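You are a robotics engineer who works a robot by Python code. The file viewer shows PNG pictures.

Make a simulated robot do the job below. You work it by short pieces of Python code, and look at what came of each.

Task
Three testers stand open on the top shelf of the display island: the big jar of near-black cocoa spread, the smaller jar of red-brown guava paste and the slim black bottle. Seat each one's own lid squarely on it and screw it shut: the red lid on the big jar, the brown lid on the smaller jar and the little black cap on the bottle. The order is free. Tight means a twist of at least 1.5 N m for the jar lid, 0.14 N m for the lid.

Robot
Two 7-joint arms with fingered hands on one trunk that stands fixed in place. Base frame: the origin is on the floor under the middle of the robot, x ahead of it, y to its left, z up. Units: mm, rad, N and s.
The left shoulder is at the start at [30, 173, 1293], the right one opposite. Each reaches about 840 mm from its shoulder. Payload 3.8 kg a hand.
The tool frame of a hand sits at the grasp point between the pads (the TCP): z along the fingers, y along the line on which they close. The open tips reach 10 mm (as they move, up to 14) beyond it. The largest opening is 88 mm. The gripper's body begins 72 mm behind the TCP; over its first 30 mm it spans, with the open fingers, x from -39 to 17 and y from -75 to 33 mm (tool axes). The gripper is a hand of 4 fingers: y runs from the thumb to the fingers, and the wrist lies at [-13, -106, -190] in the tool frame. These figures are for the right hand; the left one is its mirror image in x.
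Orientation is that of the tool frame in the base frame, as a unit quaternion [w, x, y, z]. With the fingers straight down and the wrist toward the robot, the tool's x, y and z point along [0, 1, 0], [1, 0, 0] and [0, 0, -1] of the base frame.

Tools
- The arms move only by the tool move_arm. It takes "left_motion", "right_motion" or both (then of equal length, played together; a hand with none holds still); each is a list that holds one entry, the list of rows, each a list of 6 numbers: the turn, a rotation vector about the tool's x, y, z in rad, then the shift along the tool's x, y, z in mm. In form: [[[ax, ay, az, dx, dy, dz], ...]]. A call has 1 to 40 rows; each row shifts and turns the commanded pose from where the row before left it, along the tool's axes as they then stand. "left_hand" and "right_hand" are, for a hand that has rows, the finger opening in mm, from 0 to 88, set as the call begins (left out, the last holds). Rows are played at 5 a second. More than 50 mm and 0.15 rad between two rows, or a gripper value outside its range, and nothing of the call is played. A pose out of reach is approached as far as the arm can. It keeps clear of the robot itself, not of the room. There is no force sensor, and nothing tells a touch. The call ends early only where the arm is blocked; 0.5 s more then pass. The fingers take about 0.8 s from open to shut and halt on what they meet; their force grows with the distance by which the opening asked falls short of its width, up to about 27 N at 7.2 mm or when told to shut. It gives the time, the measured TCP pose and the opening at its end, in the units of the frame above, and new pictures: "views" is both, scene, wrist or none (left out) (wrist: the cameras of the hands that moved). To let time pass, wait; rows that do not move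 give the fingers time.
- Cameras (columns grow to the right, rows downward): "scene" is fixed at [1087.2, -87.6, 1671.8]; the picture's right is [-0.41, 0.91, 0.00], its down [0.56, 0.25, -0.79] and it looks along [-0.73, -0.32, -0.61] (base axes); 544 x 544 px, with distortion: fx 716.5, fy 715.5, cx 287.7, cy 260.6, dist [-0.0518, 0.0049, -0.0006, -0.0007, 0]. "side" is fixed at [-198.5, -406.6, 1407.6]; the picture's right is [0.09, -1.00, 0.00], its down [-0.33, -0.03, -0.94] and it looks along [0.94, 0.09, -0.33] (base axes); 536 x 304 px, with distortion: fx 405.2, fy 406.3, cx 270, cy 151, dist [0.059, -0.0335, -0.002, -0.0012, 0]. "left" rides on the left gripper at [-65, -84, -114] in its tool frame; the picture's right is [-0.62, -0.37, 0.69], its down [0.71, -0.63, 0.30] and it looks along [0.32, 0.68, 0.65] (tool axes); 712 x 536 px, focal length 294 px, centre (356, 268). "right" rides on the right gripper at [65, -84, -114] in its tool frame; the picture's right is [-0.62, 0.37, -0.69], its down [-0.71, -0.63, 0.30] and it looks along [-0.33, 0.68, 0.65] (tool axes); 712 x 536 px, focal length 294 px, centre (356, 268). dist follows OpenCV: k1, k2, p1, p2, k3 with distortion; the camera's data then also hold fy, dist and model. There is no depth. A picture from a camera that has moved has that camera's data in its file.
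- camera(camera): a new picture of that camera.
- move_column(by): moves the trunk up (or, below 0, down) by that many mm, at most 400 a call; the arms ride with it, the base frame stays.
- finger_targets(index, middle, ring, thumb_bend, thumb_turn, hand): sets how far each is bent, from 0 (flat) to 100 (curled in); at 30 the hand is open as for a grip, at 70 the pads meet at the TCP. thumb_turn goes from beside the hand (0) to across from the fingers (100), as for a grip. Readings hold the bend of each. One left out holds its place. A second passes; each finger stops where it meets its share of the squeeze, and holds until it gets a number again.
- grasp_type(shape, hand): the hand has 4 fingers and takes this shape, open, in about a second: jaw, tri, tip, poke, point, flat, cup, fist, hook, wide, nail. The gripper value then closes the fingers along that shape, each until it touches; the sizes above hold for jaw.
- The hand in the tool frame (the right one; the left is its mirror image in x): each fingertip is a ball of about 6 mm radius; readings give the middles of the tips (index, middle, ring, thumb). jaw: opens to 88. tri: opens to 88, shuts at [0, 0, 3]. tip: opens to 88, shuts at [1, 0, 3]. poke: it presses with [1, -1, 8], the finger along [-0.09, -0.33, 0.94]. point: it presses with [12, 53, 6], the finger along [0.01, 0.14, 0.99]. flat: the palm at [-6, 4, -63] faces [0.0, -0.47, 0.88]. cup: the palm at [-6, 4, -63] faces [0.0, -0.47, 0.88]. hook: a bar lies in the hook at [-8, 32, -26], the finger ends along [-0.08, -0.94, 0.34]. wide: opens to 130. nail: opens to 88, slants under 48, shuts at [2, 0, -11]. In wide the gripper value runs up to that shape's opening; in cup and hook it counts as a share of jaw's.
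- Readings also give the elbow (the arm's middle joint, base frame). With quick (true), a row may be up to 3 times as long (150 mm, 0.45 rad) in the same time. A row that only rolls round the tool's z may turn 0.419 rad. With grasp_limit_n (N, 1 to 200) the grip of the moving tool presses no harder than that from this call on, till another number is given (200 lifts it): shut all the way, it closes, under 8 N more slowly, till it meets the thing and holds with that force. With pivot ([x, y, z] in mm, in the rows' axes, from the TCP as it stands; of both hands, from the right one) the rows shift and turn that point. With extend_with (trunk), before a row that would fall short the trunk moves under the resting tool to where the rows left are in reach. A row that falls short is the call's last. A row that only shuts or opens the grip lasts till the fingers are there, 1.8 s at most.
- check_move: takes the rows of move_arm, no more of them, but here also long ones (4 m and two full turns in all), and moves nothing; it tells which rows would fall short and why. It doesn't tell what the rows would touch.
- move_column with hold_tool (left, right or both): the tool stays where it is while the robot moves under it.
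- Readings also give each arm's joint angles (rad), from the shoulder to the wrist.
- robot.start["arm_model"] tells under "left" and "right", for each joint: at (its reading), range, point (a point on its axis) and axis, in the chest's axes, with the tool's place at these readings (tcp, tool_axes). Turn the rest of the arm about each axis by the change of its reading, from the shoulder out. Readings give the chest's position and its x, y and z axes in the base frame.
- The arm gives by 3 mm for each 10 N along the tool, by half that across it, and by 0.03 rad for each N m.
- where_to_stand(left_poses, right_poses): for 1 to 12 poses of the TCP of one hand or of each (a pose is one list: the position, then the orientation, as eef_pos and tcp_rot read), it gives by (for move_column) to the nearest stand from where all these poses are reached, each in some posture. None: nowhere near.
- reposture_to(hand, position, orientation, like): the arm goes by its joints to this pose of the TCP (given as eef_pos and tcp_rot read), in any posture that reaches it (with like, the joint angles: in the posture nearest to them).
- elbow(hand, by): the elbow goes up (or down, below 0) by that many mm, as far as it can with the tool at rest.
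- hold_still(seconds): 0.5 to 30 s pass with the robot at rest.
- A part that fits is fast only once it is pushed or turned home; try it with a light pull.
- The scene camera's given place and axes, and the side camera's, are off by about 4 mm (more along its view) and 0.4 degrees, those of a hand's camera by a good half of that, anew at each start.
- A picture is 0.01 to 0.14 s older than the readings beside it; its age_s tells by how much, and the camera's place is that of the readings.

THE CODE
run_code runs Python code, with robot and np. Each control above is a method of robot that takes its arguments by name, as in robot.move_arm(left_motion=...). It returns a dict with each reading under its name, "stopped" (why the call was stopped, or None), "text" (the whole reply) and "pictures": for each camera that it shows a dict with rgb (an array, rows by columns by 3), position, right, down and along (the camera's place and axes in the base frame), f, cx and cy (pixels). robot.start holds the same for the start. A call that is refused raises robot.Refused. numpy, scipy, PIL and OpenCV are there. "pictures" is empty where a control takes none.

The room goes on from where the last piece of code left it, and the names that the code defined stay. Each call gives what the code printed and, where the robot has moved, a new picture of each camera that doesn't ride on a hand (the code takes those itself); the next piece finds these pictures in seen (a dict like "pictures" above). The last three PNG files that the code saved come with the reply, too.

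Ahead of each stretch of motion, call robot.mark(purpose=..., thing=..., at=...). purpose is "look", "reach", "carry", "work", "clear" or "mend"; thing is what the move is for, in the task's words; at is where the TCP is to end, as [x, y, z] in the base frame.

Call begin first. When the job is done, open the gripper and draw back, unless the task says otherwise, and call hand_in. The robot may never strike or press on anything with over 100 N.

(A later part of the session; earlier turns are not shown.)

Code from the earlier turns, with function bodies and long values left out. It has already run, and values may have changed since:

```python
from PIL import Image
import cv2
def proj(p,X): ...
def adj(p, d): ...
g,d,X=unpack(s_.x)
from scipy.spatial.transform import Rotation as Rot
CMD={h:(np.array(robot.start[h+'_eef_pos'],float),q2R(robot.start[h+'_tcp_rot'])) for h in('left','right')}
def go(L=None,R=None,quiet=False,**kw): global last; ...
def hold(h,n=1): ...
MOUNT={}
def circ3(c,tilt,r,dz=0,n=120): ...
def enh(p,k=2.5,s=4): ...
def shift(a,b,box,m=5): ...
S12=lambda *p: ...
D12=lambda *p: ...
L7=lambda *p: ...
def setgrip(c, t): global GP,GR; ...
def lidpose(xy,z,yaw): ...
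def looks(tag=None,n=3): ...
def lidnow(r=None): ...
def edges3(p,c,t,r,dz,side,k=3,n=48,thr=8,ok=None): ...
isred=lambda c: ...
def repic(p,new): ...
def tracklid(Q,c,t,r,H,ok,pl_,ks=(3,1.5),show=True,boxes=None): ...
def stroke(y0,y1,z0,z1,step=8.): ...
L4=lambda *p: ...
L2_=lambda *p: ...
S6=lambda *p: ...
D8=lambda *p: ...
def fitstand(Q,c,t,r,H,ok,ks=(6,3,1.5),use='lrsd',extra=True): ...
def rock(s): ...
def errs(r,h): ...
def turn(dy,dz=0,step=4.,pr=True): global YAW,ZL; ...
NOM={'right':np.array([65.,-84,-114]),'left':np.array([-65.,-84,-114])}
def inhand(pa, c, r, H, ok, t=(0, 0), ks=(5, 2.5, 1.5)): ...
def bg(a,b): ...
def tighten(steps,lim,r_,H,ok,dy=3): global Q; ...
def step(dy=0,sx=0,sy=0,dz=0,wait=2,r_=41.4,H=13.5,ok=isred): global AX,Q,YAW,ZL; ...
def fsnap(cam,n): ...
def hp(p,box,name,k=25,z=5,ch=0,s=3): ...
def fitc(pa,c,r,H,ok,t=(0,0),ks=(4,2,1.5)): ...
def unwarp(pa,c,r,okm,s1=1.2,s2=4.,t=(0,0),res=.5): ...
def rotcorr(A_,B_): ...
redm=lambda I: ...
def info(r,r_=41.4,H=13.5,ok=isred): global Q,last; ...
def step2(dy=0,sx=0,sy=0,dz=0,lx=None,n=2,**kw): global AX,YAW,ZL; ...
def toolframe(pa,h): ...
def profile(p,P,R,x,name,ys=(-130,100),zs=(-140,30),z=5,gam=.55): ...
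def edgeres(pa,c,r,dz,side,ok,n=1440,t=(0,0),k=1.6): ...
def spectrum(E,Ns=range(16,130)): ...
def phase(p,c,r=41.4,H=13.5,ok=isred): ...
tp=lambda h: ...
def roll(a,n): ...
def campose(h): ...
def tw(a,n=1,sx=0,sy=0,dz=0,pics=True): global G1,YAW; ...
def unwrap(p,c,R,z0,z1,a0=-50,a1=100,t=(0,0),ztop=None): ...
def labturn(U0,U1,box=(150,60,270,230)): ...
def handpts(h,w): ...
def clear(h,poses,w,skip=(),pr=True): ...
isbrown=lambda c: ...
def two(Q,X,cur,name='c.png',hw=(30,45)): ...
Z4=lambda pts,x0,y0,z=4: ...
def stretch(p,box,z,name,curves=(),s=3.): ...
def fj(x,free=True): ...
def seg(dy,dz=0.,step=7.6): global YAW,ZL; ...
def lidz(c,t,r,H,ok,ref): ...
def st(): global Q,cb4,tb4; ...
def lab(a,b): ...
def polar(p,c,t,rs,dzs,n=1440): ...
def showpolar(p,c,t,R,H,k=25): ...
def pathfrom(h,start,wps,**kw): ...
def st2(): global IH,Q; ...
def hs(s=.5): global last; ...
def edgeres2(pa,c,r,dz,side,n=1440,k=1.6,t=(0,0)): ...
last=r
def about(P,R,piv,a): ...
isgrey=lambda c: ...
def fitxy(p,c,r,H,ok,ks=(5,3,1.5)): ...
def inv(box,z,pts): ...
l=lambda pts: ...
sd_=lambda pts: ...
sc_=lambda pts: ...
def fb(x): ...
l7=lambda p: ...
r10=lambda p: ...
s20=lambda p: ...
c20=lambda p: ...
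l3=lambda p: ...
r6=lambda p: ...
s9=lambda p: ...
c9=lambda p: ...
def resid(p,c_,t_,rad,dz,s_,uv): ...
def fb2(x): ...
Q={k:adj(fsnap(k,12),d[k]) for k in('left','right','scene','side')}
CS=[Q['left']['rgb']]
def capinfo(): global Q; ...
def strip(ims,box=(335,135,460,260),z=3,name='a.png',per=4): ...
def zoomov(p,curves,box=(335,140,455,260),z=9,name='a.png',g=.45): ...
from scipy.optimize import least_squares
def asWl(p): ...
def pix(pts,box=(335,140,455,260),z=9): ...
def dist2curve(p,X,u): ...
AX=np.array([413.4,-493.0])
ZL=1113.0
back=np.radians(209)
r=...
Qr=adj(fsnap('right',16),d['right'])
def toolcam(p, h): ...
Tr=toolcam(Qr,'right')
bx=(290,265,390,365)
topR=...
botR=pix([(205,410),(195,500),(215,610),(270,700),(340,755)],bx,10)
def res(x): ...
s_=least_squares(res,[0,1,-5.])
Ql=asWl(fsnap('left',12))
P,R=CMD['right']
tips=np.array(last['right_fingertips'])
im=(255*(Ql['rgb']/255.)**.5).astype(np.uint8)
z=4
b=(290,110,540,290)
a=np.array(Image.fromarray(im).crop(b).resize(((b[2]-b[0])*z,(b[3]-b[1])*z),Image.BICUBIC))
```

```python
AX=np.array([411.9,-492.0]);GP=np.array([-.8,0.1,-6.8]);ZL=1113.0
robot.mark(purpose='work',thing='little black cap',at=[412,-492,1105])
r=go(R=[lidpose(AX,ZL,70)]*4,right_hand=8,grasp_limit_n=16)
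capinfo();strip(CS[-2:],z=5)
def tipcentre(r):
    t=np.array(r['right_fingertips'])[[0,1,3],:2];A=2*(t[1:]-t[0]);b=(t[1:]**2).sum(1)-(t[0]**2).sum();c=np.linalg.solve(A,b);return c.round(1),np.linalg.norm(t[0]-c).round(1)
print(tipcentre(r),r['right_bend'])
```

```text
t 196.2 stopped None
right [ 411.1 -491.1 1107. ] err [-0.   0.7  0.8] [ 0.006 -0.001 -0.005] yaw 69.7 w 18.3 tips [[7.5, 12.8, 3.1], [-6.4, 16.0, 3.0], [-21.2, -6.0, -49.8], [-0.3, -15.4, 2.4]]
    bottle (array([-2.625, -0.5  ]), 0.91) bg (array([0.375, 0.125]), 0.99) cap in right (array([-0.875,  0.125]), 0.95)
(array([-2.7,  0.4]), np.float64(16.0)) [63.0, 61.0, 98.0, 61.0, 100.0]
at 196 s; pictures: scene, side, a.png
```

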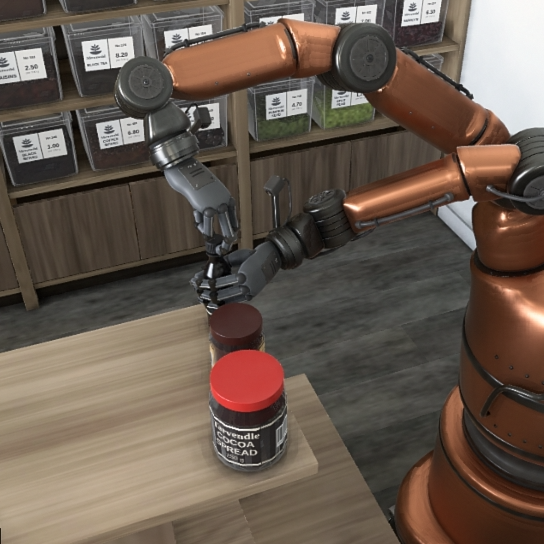

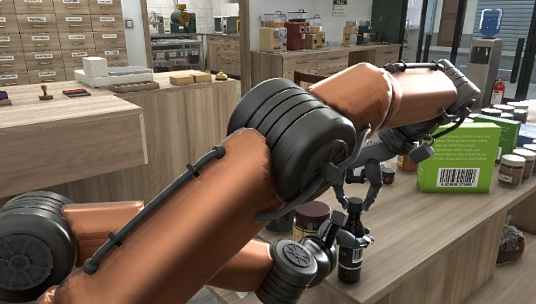

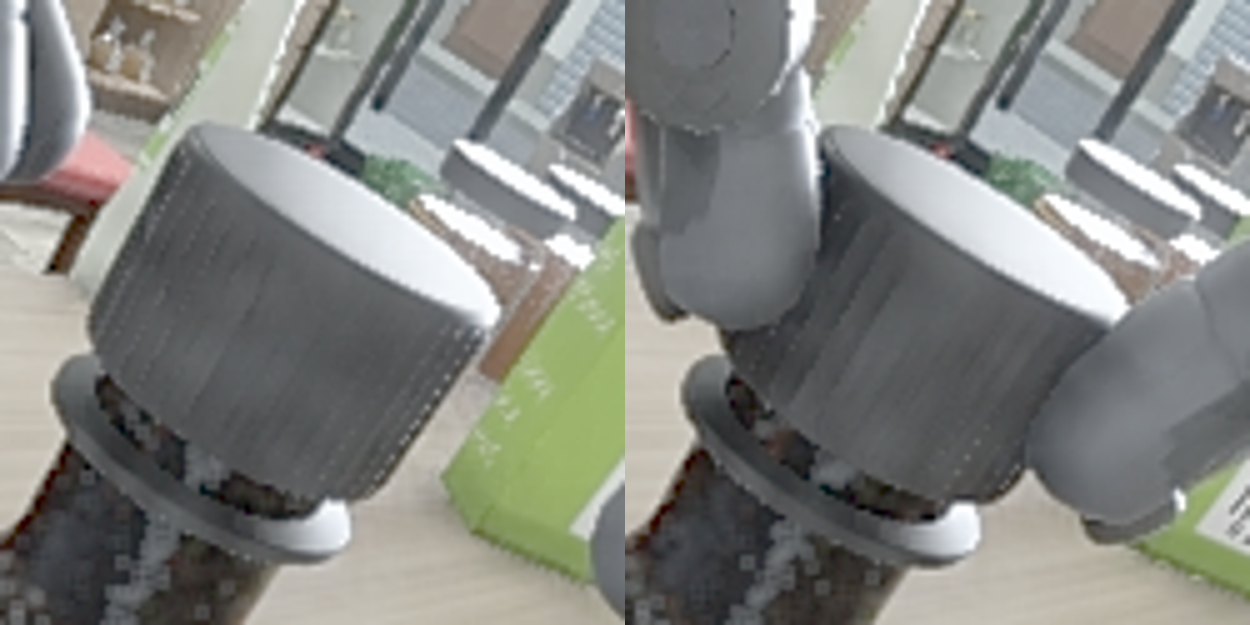

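```python
GP=np.array([-1.7,0.2,-6.8]);P,R=CMD['right'];AX=(P+R@GP)[:2];ZL=(P+R@GP)[2];print(AX,ZL)
QC0={k:adj(fsnap(k,12),d[k]) for k in('left','right')}
def ribs(p):
    # brightness round the cap's side as seen in the right camera (tool frame)
    T=toolcam(p,'right');ang=np.radians(np.arange(-120,20,.5));g=cv2.cvtColor(p['rgb'],cv2.COLOR_RGB2GRAY).astype(np.float32);out=[]
    for z in np.arange(-3,7,.5):
        u=proj(T,np.c_[-.6+12.5*np.cos(ang),.2+12.5*np.sin(ang),np.full(len(ang),z)]).astype(np.float32)
        out.append(cv2.remap(g,u[None,:,0],u[None,:,1],cv2.INTER_CUBIC)[0])
    return np.array(out)
RS=[QC0['right']['rgb']]
def step(dy,dz,st=8.):
    r,tR,tL=seg(dy,dz,step=st);capinfo();RS.append(Q['right']['rgb'])
    bg=shift(QC0['left'],Q['left'],(480,240,600,330),m=8)[0]
    return r,tR,tL,bg
r,tR,tL,bg=step(48,-.7)
strip(CS[-2:],z=5);strip(RS,box=(295,270,385,360),z=6,name='b.png')
```

```text
[ 412.78  -492.214] 1113.0
t 197.8 yaw 22 R [-2.3  0.7  1.8] [ 0.006  0.001 -0.001] L [ 1.6 -2.   1.5] [0.    0.    0.001] 
    Rt [[7.1, 11.7, 3.7], [-6.4, 16.0, 3.0], [-21.4, -2.9, -55.3], [-2.0, -16.1, 2.2]]
    bottle (array([0.75 , 0.375]), 0.95) bg (array([-0.75, -0.5 ]), 0.98) cap in right (array([2.  , 1.75]), 0.79)
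at 198 s; pictures: scene, side, a.png, b.png
```

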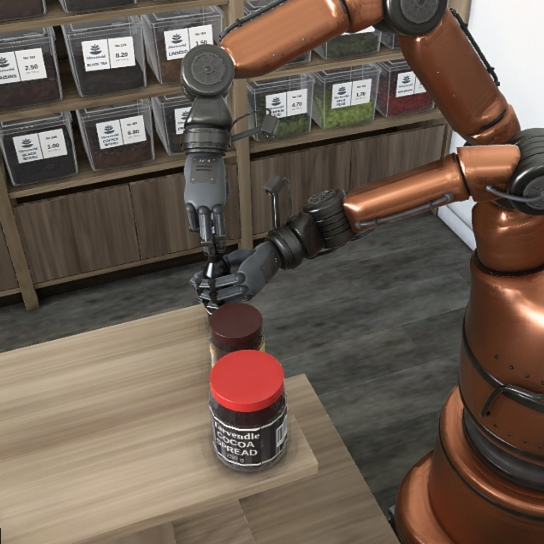

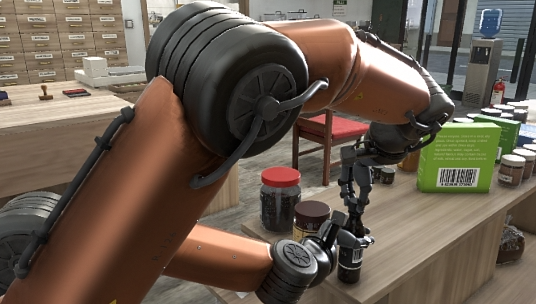

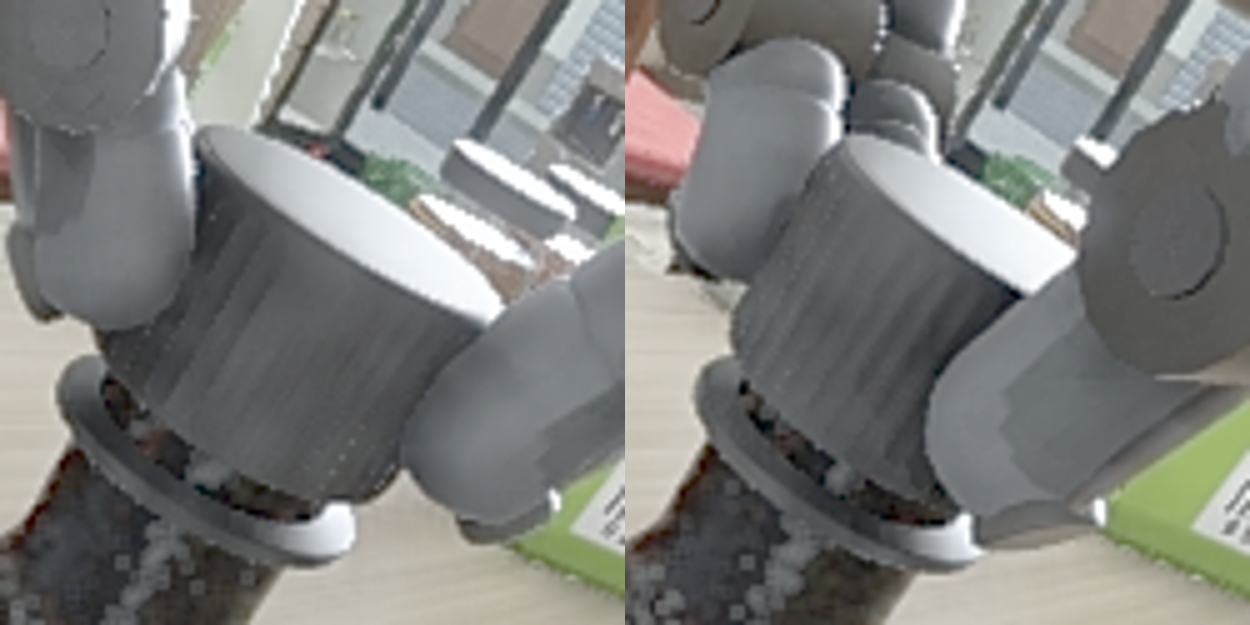

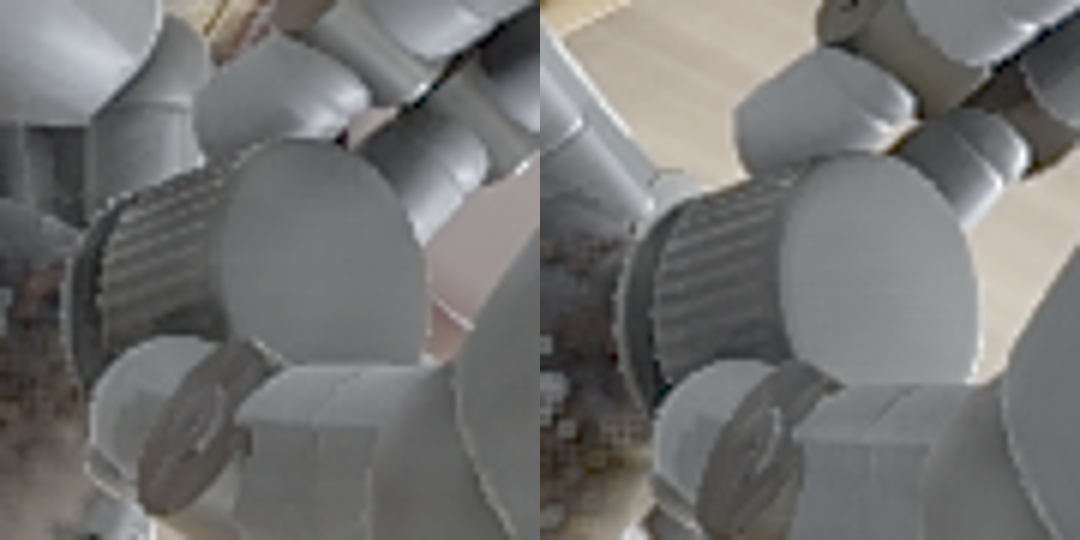

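```python
for k in range(3):
    r,tR,tL,bg=step(24,-.33)
    tipx=r['right_fingertips'][3][0]
    if abs(tL)>.006 or abs(tR)>.009 or tipx<-3.2 or tipx>4 or np.abs(bg).max()>1.6: break
strip(CS[-4:],z=3);strip(RS[-4:],box=(295,270,385,360),z=4,name='b.png')
```

```text
t 198.9 yaw -2 R [-3.2  0.9  2.2] [ 0.001 -0.007  0.007] L [ 0.2 -0.8  1.7] [ 0.001 -0.002 -0.007] 
    Rt [[6.5, 10.9, 3.3], [-6.5, 17.2, 2.7], [-21.4, -2.9, -55.3], [-4.2, -14.7, 2.0]]
    bottle (array([0.375, 1.125]), 0.94) bg (array([-1.875, -1.5  ]), 0.98) cap in right (array([2.5 , 1.75]), 0.72)
at 199 s; pictures: scene, side, a.png, b.png
```

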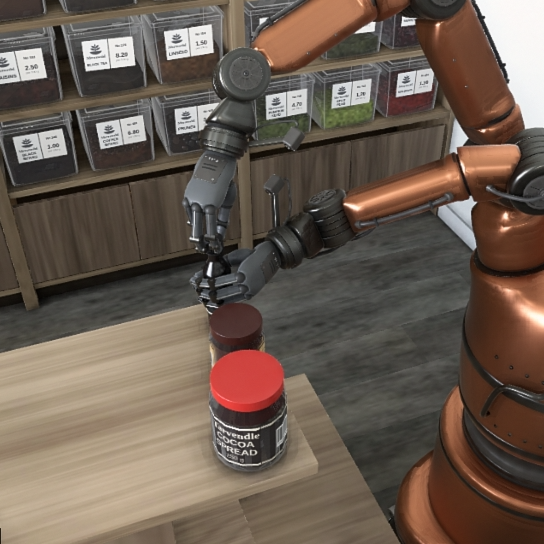

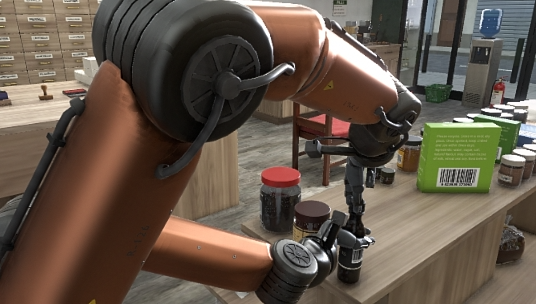

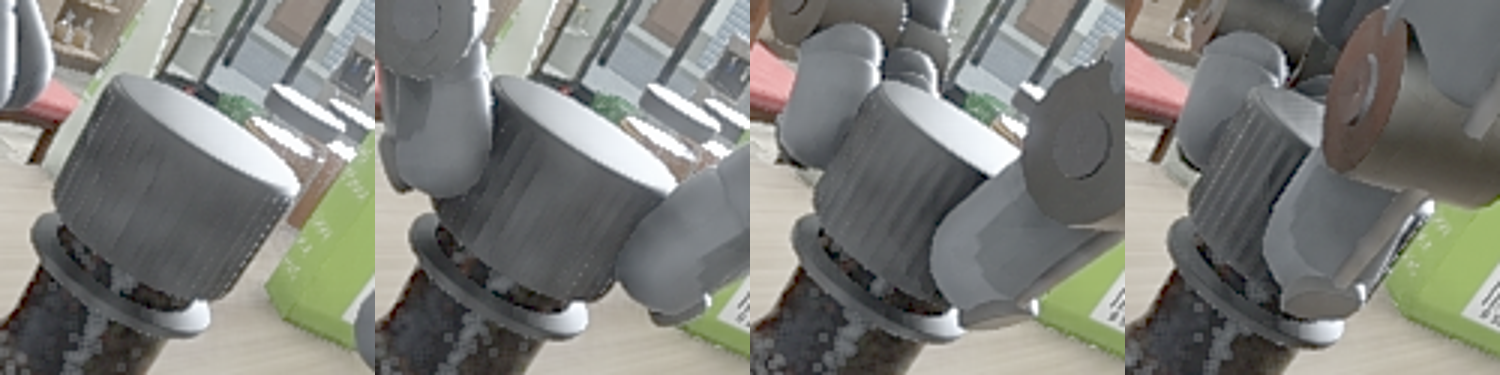

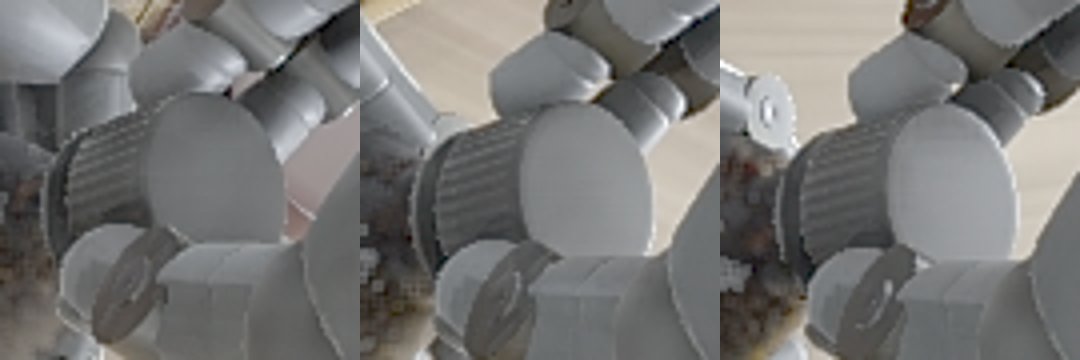

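```python
def bgrot(a,b,mask):
    # rotation of a hand camera between two pictures, from far background, in base axes
    A=cv2.cvtColor(a['rgb'],cv2.COLOR_RGB2GRAY);B=cv2.cvtColor(b['rgb'],cv2.COLOR_RGB2GRAY)
    p0=cv2.goodFeaturesToTrack(A,400,.02,6,mask=mask);p1,st,_=cv2.calcOpticalFlowPyrLK(A,B,p0,None,winSize=(15,15),maxLevel=2,criteria=(3,50,.001))
    p0=p0[st[:,0]==1,0];p1=p1[st[:,0]==1,0]
    Rc=np.c_[a['right'],a['down'],a['along']]
    ray=lambda p:(lambda v:v/np.linalg.norm(v,axis=1)[:,None])(np.c_[(p[:,0]-a['cx'])/a['f'],(p[:,1]-a['cy'])/a['f'],np.ones(len(p))]@Rc.T)
    v0,v1=ray(p0),ray(p1)
    s=least_squares(lambda w:((Rot.from_rotvec(w).apply(v1)-v0)*a['f']).ravel(),np.zeros(3),loss='cauchy',f_scale=.15)
    return s.x.round(4),len(p0),np.median(np.abs(s.fun)).round(2)
ML=np.zeros((536,712),np.uint8);ML[230:420,590:705]=255;ML[120:230,620:705]=255;ML[10:90,150:290]=255;ML[5:80,5:130]=255;ML[420:480,640:705]=255
Qn={k:adj(fsnap(k,12),d[k]) for k in('left','right')}
print(bgrot(QC0['left'],Qn['left'],ML))
print([bgrot(QC0['left'],dict(QC0['left'],rgb=i),ML)[0] for i in CS])
def ribplot(L,name='b.png'):
    out=[]
    for im in L:
        p=dict(Qn['right'],rgb=im);T=toolcam(p,'right')
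        out.append(np.array(Image.fromarray((255*(im/255.)**.45).astype(np.uint8)).crop((300,285,345,345)).resize((450,600),Image.BICUBIC)))
    Image.fromarray(np.hstack(out)).save(name)
ribplot(RS[-3:])
Image.fromarray(np.hstack([Qn['left']['rgb'],Qn['right']['rgb']])).save('a.png')
print(campose('right'),campose('left'))
```

```text
(array([ 0.001, -0.001, -0.006]), 236, np.float64(0.03))
[array([-0.001,  0.   , -0.001]), array([-0.001, -0.   , -0.001]), array([-0.001, -0.   , -0.001]), array([-0.001, -0.001,  0.   ]), array([ 0.   , -0.002,  0.   ]), array([-0.   , -0.003,  0.001]), array([ 0.   , -0.003,  0.001]), array([-0.001, -0.   ,  0.   ]), array([ 0., -0.,  0.]), array([ 0.001, -0.001, -0.002]), array([ 0.001, -0.001, -0.006])]
(array([-1.6,  1.7,  1.6]), array([ 0.001, -0.008,  0.005])) (array([ 1.1, -1.2,  1.2]), array([-0.001, -0.001, -0.002]))
at 199 s; pictures: b.png, a.png
```

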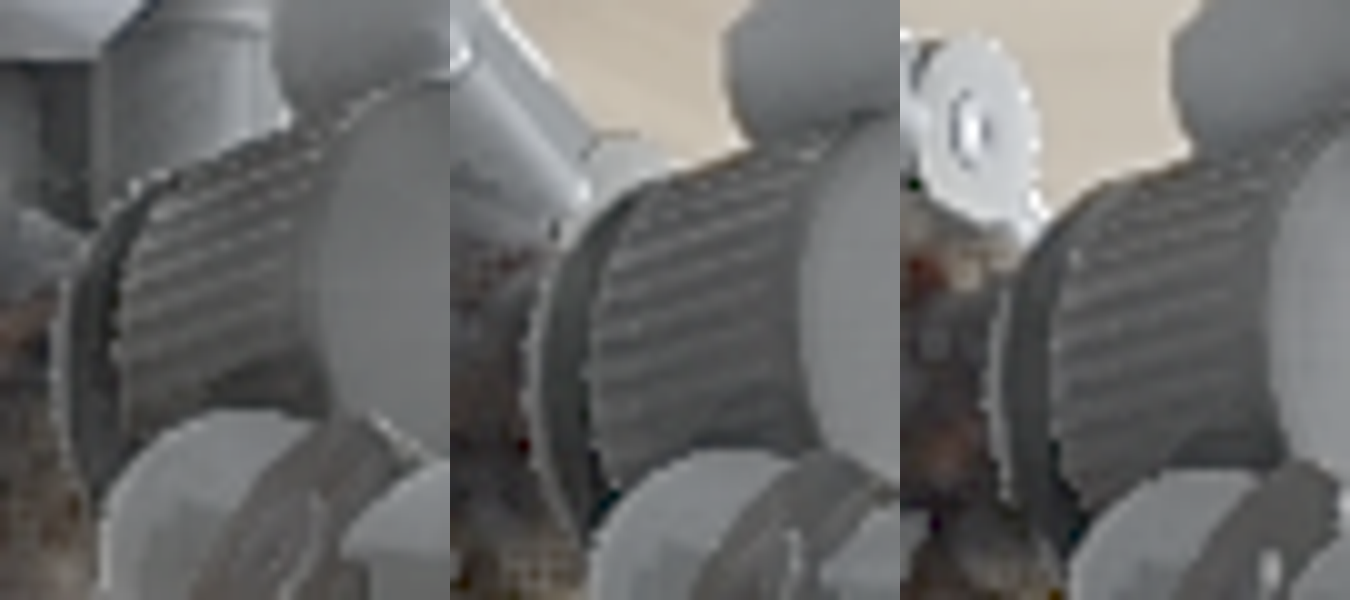

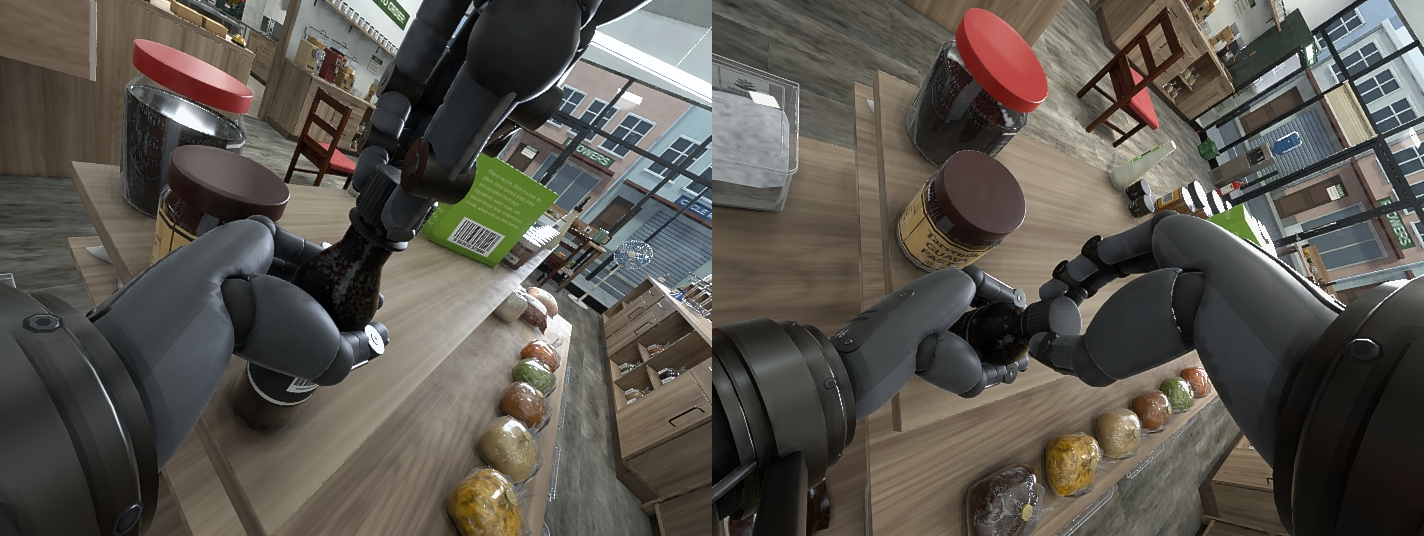

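```python
def rep():
    Qn={k:adj(fsnap(k,10),d[k]) for k in('left','right')}
    w=bgrot(QC0['left'],Qn['left'],ML)[0]
    print('   left wind-up mrad',(w*1000).round(1),'barcode',shift(QC0['left'],Qn['left'],(285,380,315,398),m=10),'base',shift(QC0['left'],Qn['left'],(232,400,290,438),m=10),campose('right'))
    return Qn,w
Qn,w=rep()
r,tR,tL,bg=step(9,-.1,st=3.)
Qn,w=rep()
ribplot(RS[-3:]);strip(CS[-3:],z=4)
```

```text
left wind-up mrad [ 1.2 -0.6 -5.9] barcode (array([-4.5 , -0.75]), 0.93) base (array([-3.75 , -1.875]), 0.97) (array([-1.6,  1.7,  1.6]), array([ 0.001, -0.008,  0.005]))
t 200.1 yaw -11 R [-0.4 -0.2  2.7] [ 0.005 -0.006  0.002] L [-0.7 -1.   0.4] [ 0.003 -0.003 -0.002] 
    Rt [[6.1, 5.8, 2.7], [-8.5, 10.0, 1.6], [-21.4, -2.9, -55.3], [7.6, -2.5, -1.6]]
    bottle (array([5.   , 2.125]), 0.76) bg (array([-0.625, -1.375]), 0.98) cap in right (array([5.375, 6.375]), 0.49)
   left wind-up mrad [ 4.1 -2.  -3.6] barcode (array([-10.,  -6.]), 0.77) base (array([-10.  ,  -8.75]), 0.86) (array([ 0.1, -0.3,  1.9]), array([ 0.004, -0.007,  0.001]))
at 200 s; pictures: scene, side, b.png, a.png
```

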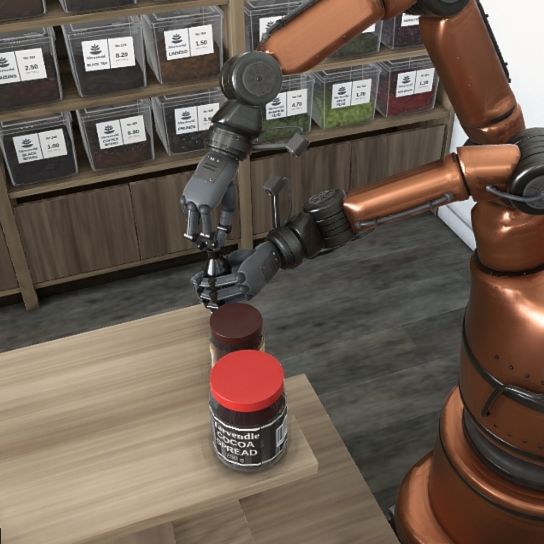

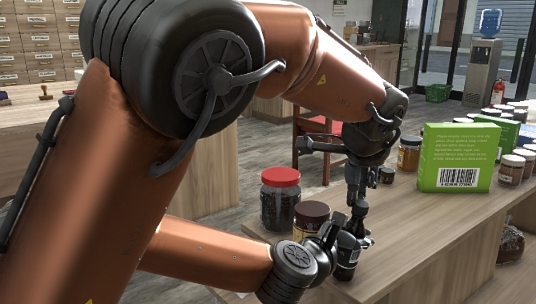

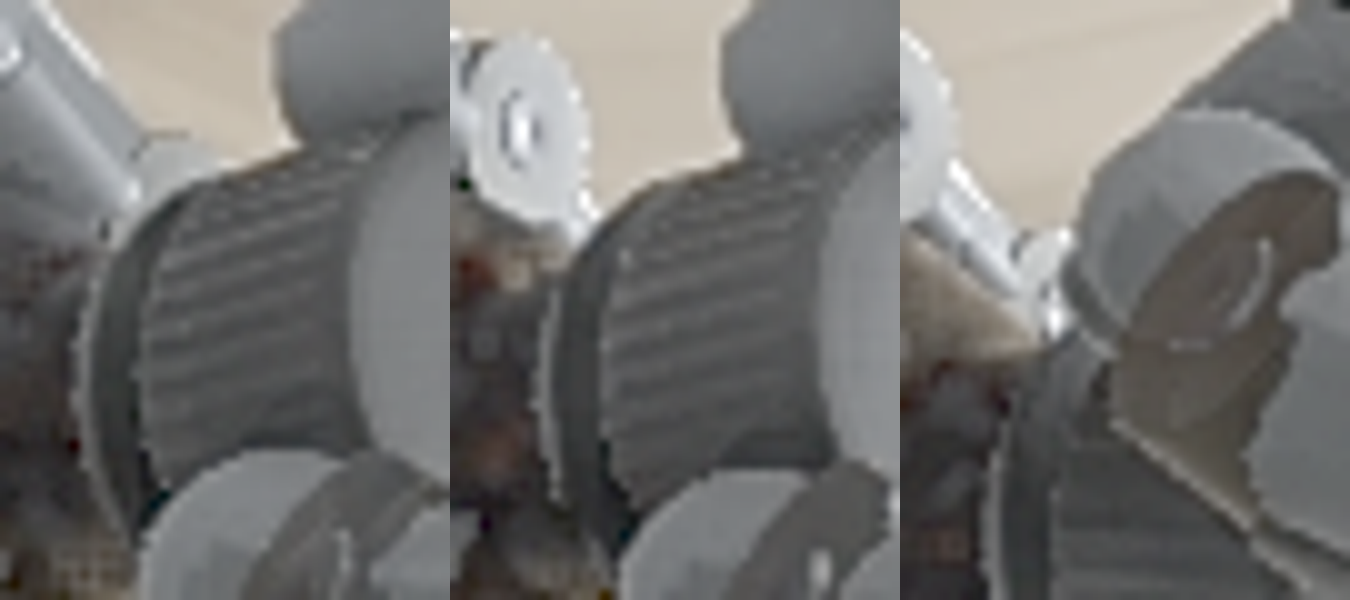

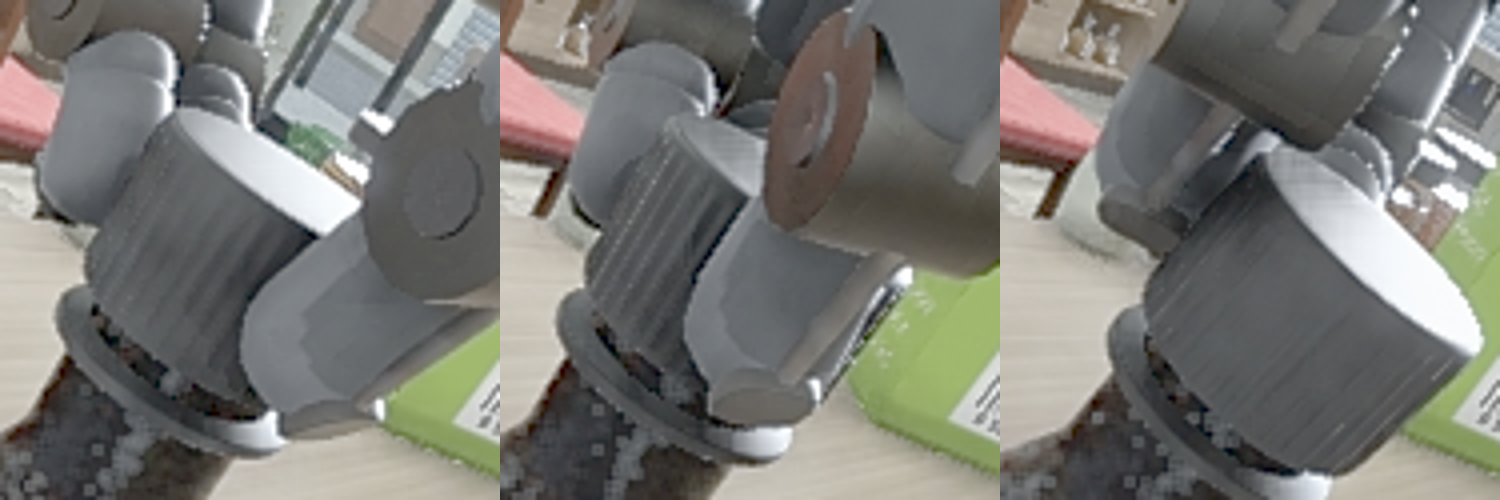

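```python
Qn={k:adj(fsnap(k,12),d[k]) for k in('left','right')}
Qn['scene']=adj(fsnap('scene',12),d['scene']);Qn['side']=adj(fsnap('side',12),d['side'])
def gam(i,g=.55): return (255*(i/255.)**g).astype(np.uint8)
def cr(p,b,z,g=.55): return np.array(Image.fromarray(gam(p['rgb'],g)).crop(b).resize((int((b[2]-b[0])*z),int((b[3]-b[1])*z)),Image.BICUBIC))
Image.fromarray(np.hstack([cr(QC0['left'],(180,120,480,470),2.6),cr(Qn['left'],(180,120,480,470),2.6)])).save('a.png')
Image.fromarray(cr(Qn['right'],(150,200,450,440),4)).save('b.png')
Image.fromarray(np.hstack([cr(Qn['scene'],(170,200,270,330),6),cr(Qn['side'],(300,165,400,295),6)])).save('c.png')
print(last['text'])
```

```text
time: 200.1
left_eef_pos: [419.5, -518.4, 1039.5]
left_tcp_rot: [0.506, 0.433, 0.656, -0.354]
left_grip_width: 15.1
left_shape: wide
left_bend: [70.0, 70.0, 62.0, 62.0, 100.0]
left_fingertips: [[-4.5, 7.0, 1.5], [9.0, 8.2, 1.1], [23.2, 14.7, 0.6], [3.5, -7.8, -0.5]]
left_joint angles: [-1.166, 1.546, -0.005, 0.784, 1.237, -0.712, 0.3]
left_elbow: [157.3, -113.2, 1170.0]
right_eef_pos: [412.5, -490.7, 1107.8]
right_tcp_rot: [0.0, 0.771, 0.637, 0.004]
right_grip_width: 13.8
right_shape: tri
right_bend: [71.0, 68.0, 100.0, 62.0, 98.0]
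right_fingertips: [[6.1, 5.8, 2.7], [-8.5, 10.0, 1.6], [-21.4, -2.9, -55.3], [7.6, -2.5, -1.6]]
right_joint angles: [0.66, 0.058, -0.019, 1.703, 0.145, 0.609, -0.691]
right_elbow: [71.1, -314.7, 1383.9]
right joints allow a turn about the tool's z of: [0.175, -1.745]
trunk travel left (down, up): [-100.0, 490.0]
chest position: [0.3, -0.7, 1092.3]
chest axes: [[1.0, 0.0, -0.0002], [0.0, 1.0, 0.0003], [0.0002, -0.0003, 1.0]]
at 200 s; pictures: a.png, b.png, c.png
```

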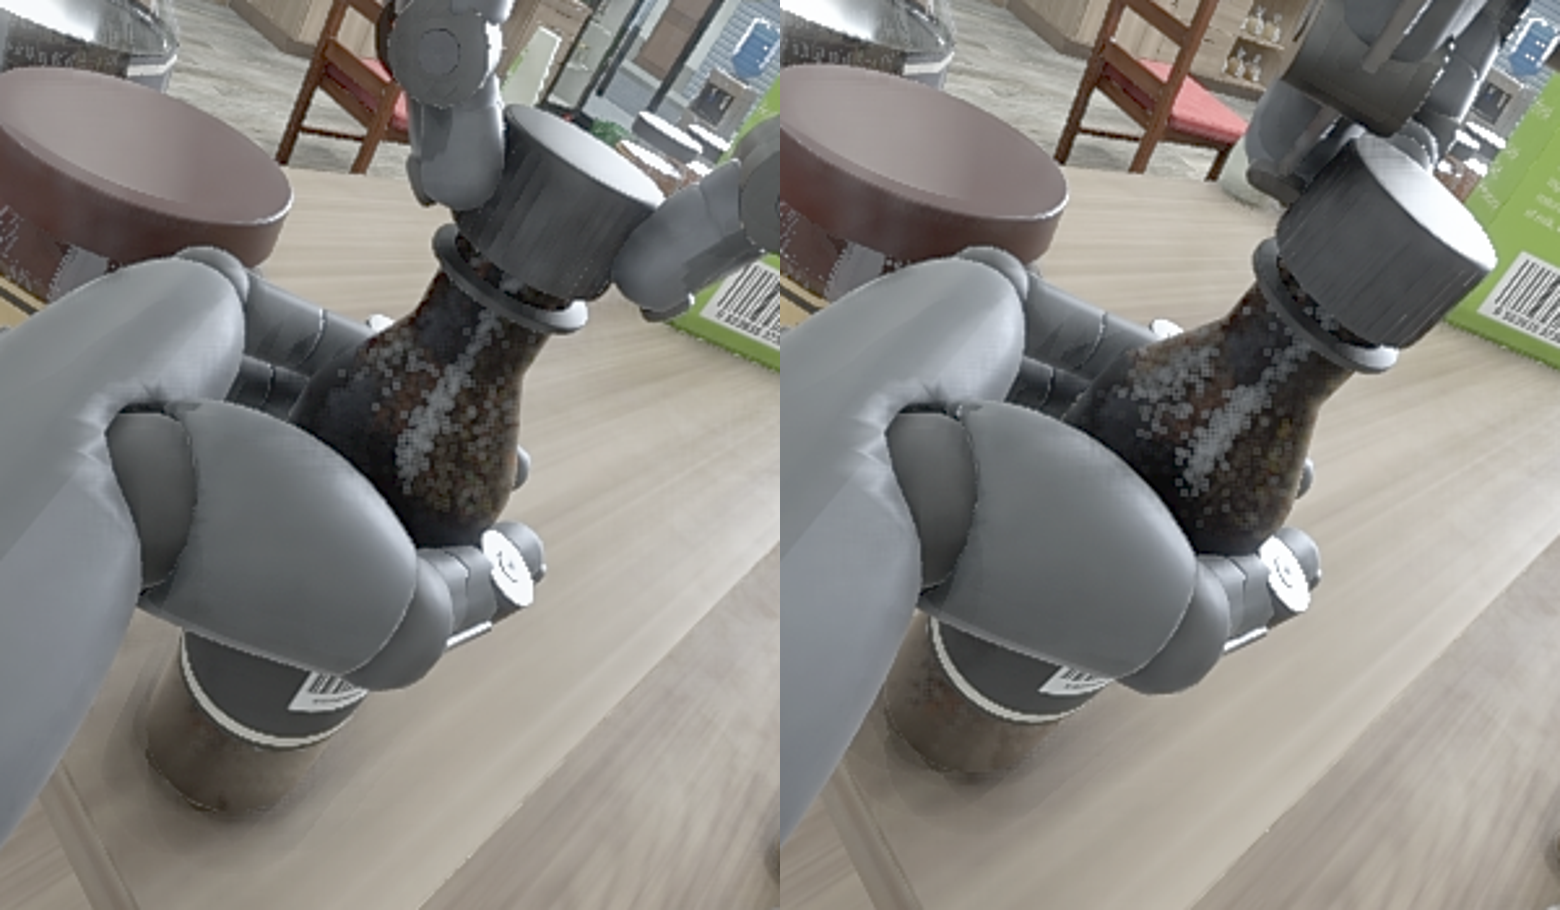

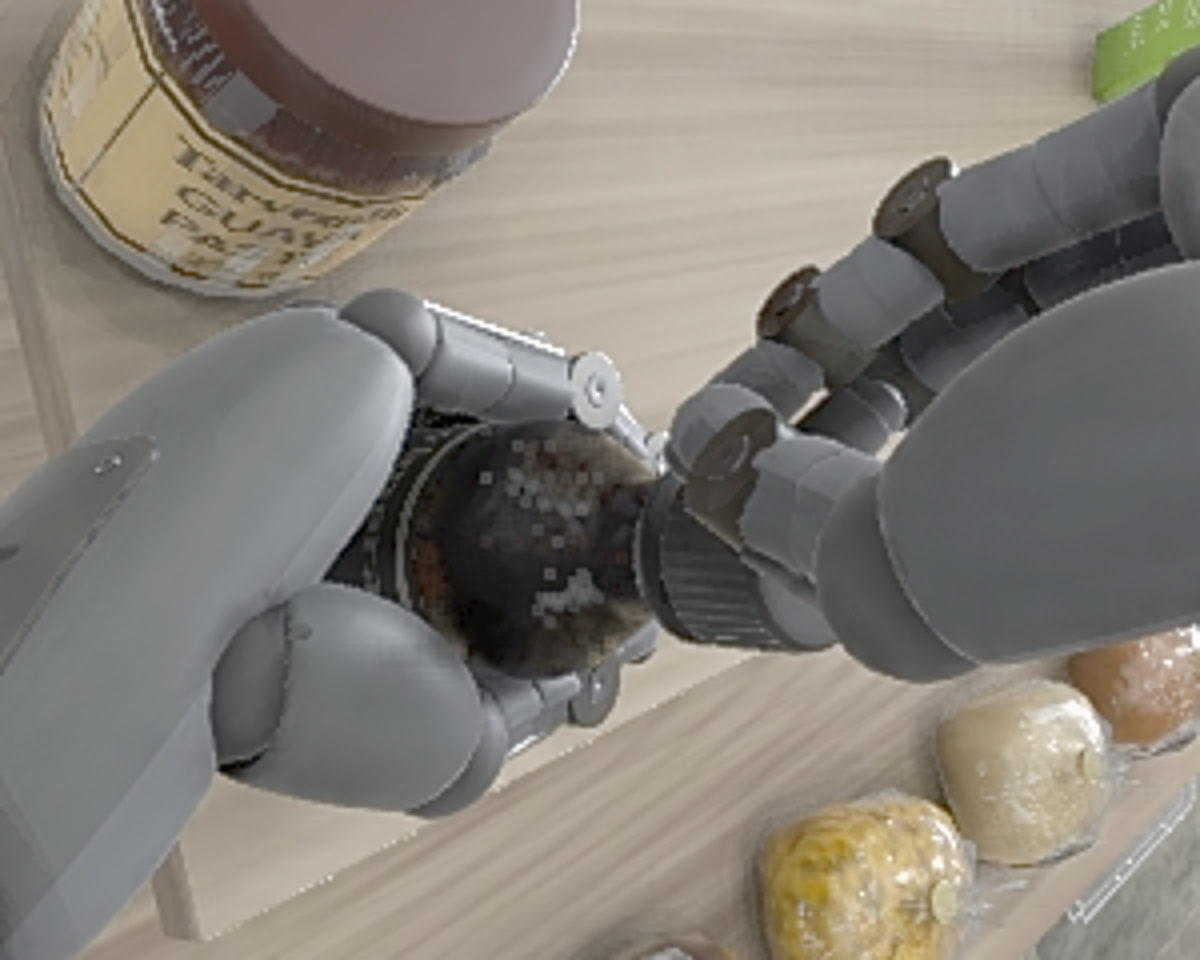

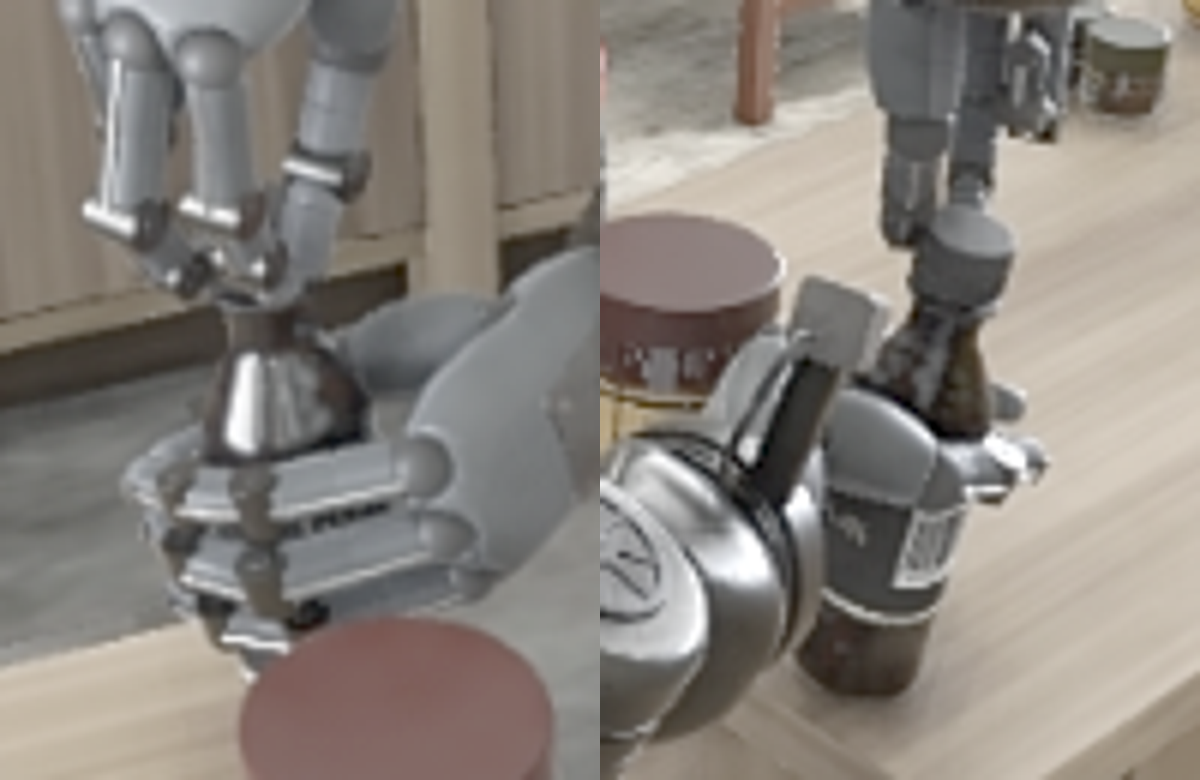

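```python
Qpush=Qn
robot.mark(purpose='mend',thing='slim black bottle',at=[412,-491,1106])
r=go(R=hold('right',3),right_hand=62)
Qn={k:adj(fsnap(k,12),d[k]) for k in('left','right','scene','side')}
print('left',bgrot(QC0['left'],Qn['left'],ML)[0]*1000)
MR=np.zeros((536,712),np.uint8);MR[5:210,400:705]=255;MR[5:70,20:200]=255
print('right spring-back',bgrot(Qpush['right'],Qn['right'],MR))
Image.fromarray(np.hstack([cr(QC0['left'],(180,120,480,470),2.6),cr(Qn['left'],(180,120,480,470),2.6)])).save('a.png')
Image.fromarray(cr(Qn['right'],(150,200,450,440),4)).save('b.png')
Image.fromarray(np.hstack([cr(Qn['scene'],(170,200,270,330),6),cr(Qn['side'],(300,165,400,295),6)])).save('c.png')
print(r['left_bend'],r['left_fingertips'])
```

```text
t 201.6 stopped None
right [ 411.8 -490.5 1107.3] err [-1.1  0.   2.2] [ 0.005 -0.003  0.002] yaw -10.9 w 61.2 tips [[6.7, 36.9, 4.1], [-7.5, 36.7, 3.9], [-21.1, -6.0, -47.3], [0.3, -37.2, 1.7]]
left [-1.5 -0.7 -0.4]
right spring-back (array([-0.001,  0.002,  0.   ]), 353, np.float64(0.03))
[69.0, 68.0, 63.0, 63.0, 100.0] [[-4.9, 9.1, 2.0], [8.6, 8.7, 1.7], [23.5, 13.8, 0.9], [2.4, -8.5, 0.1]]
at 202 s; pictures: scene, side, a.png, b.png, c.png
```

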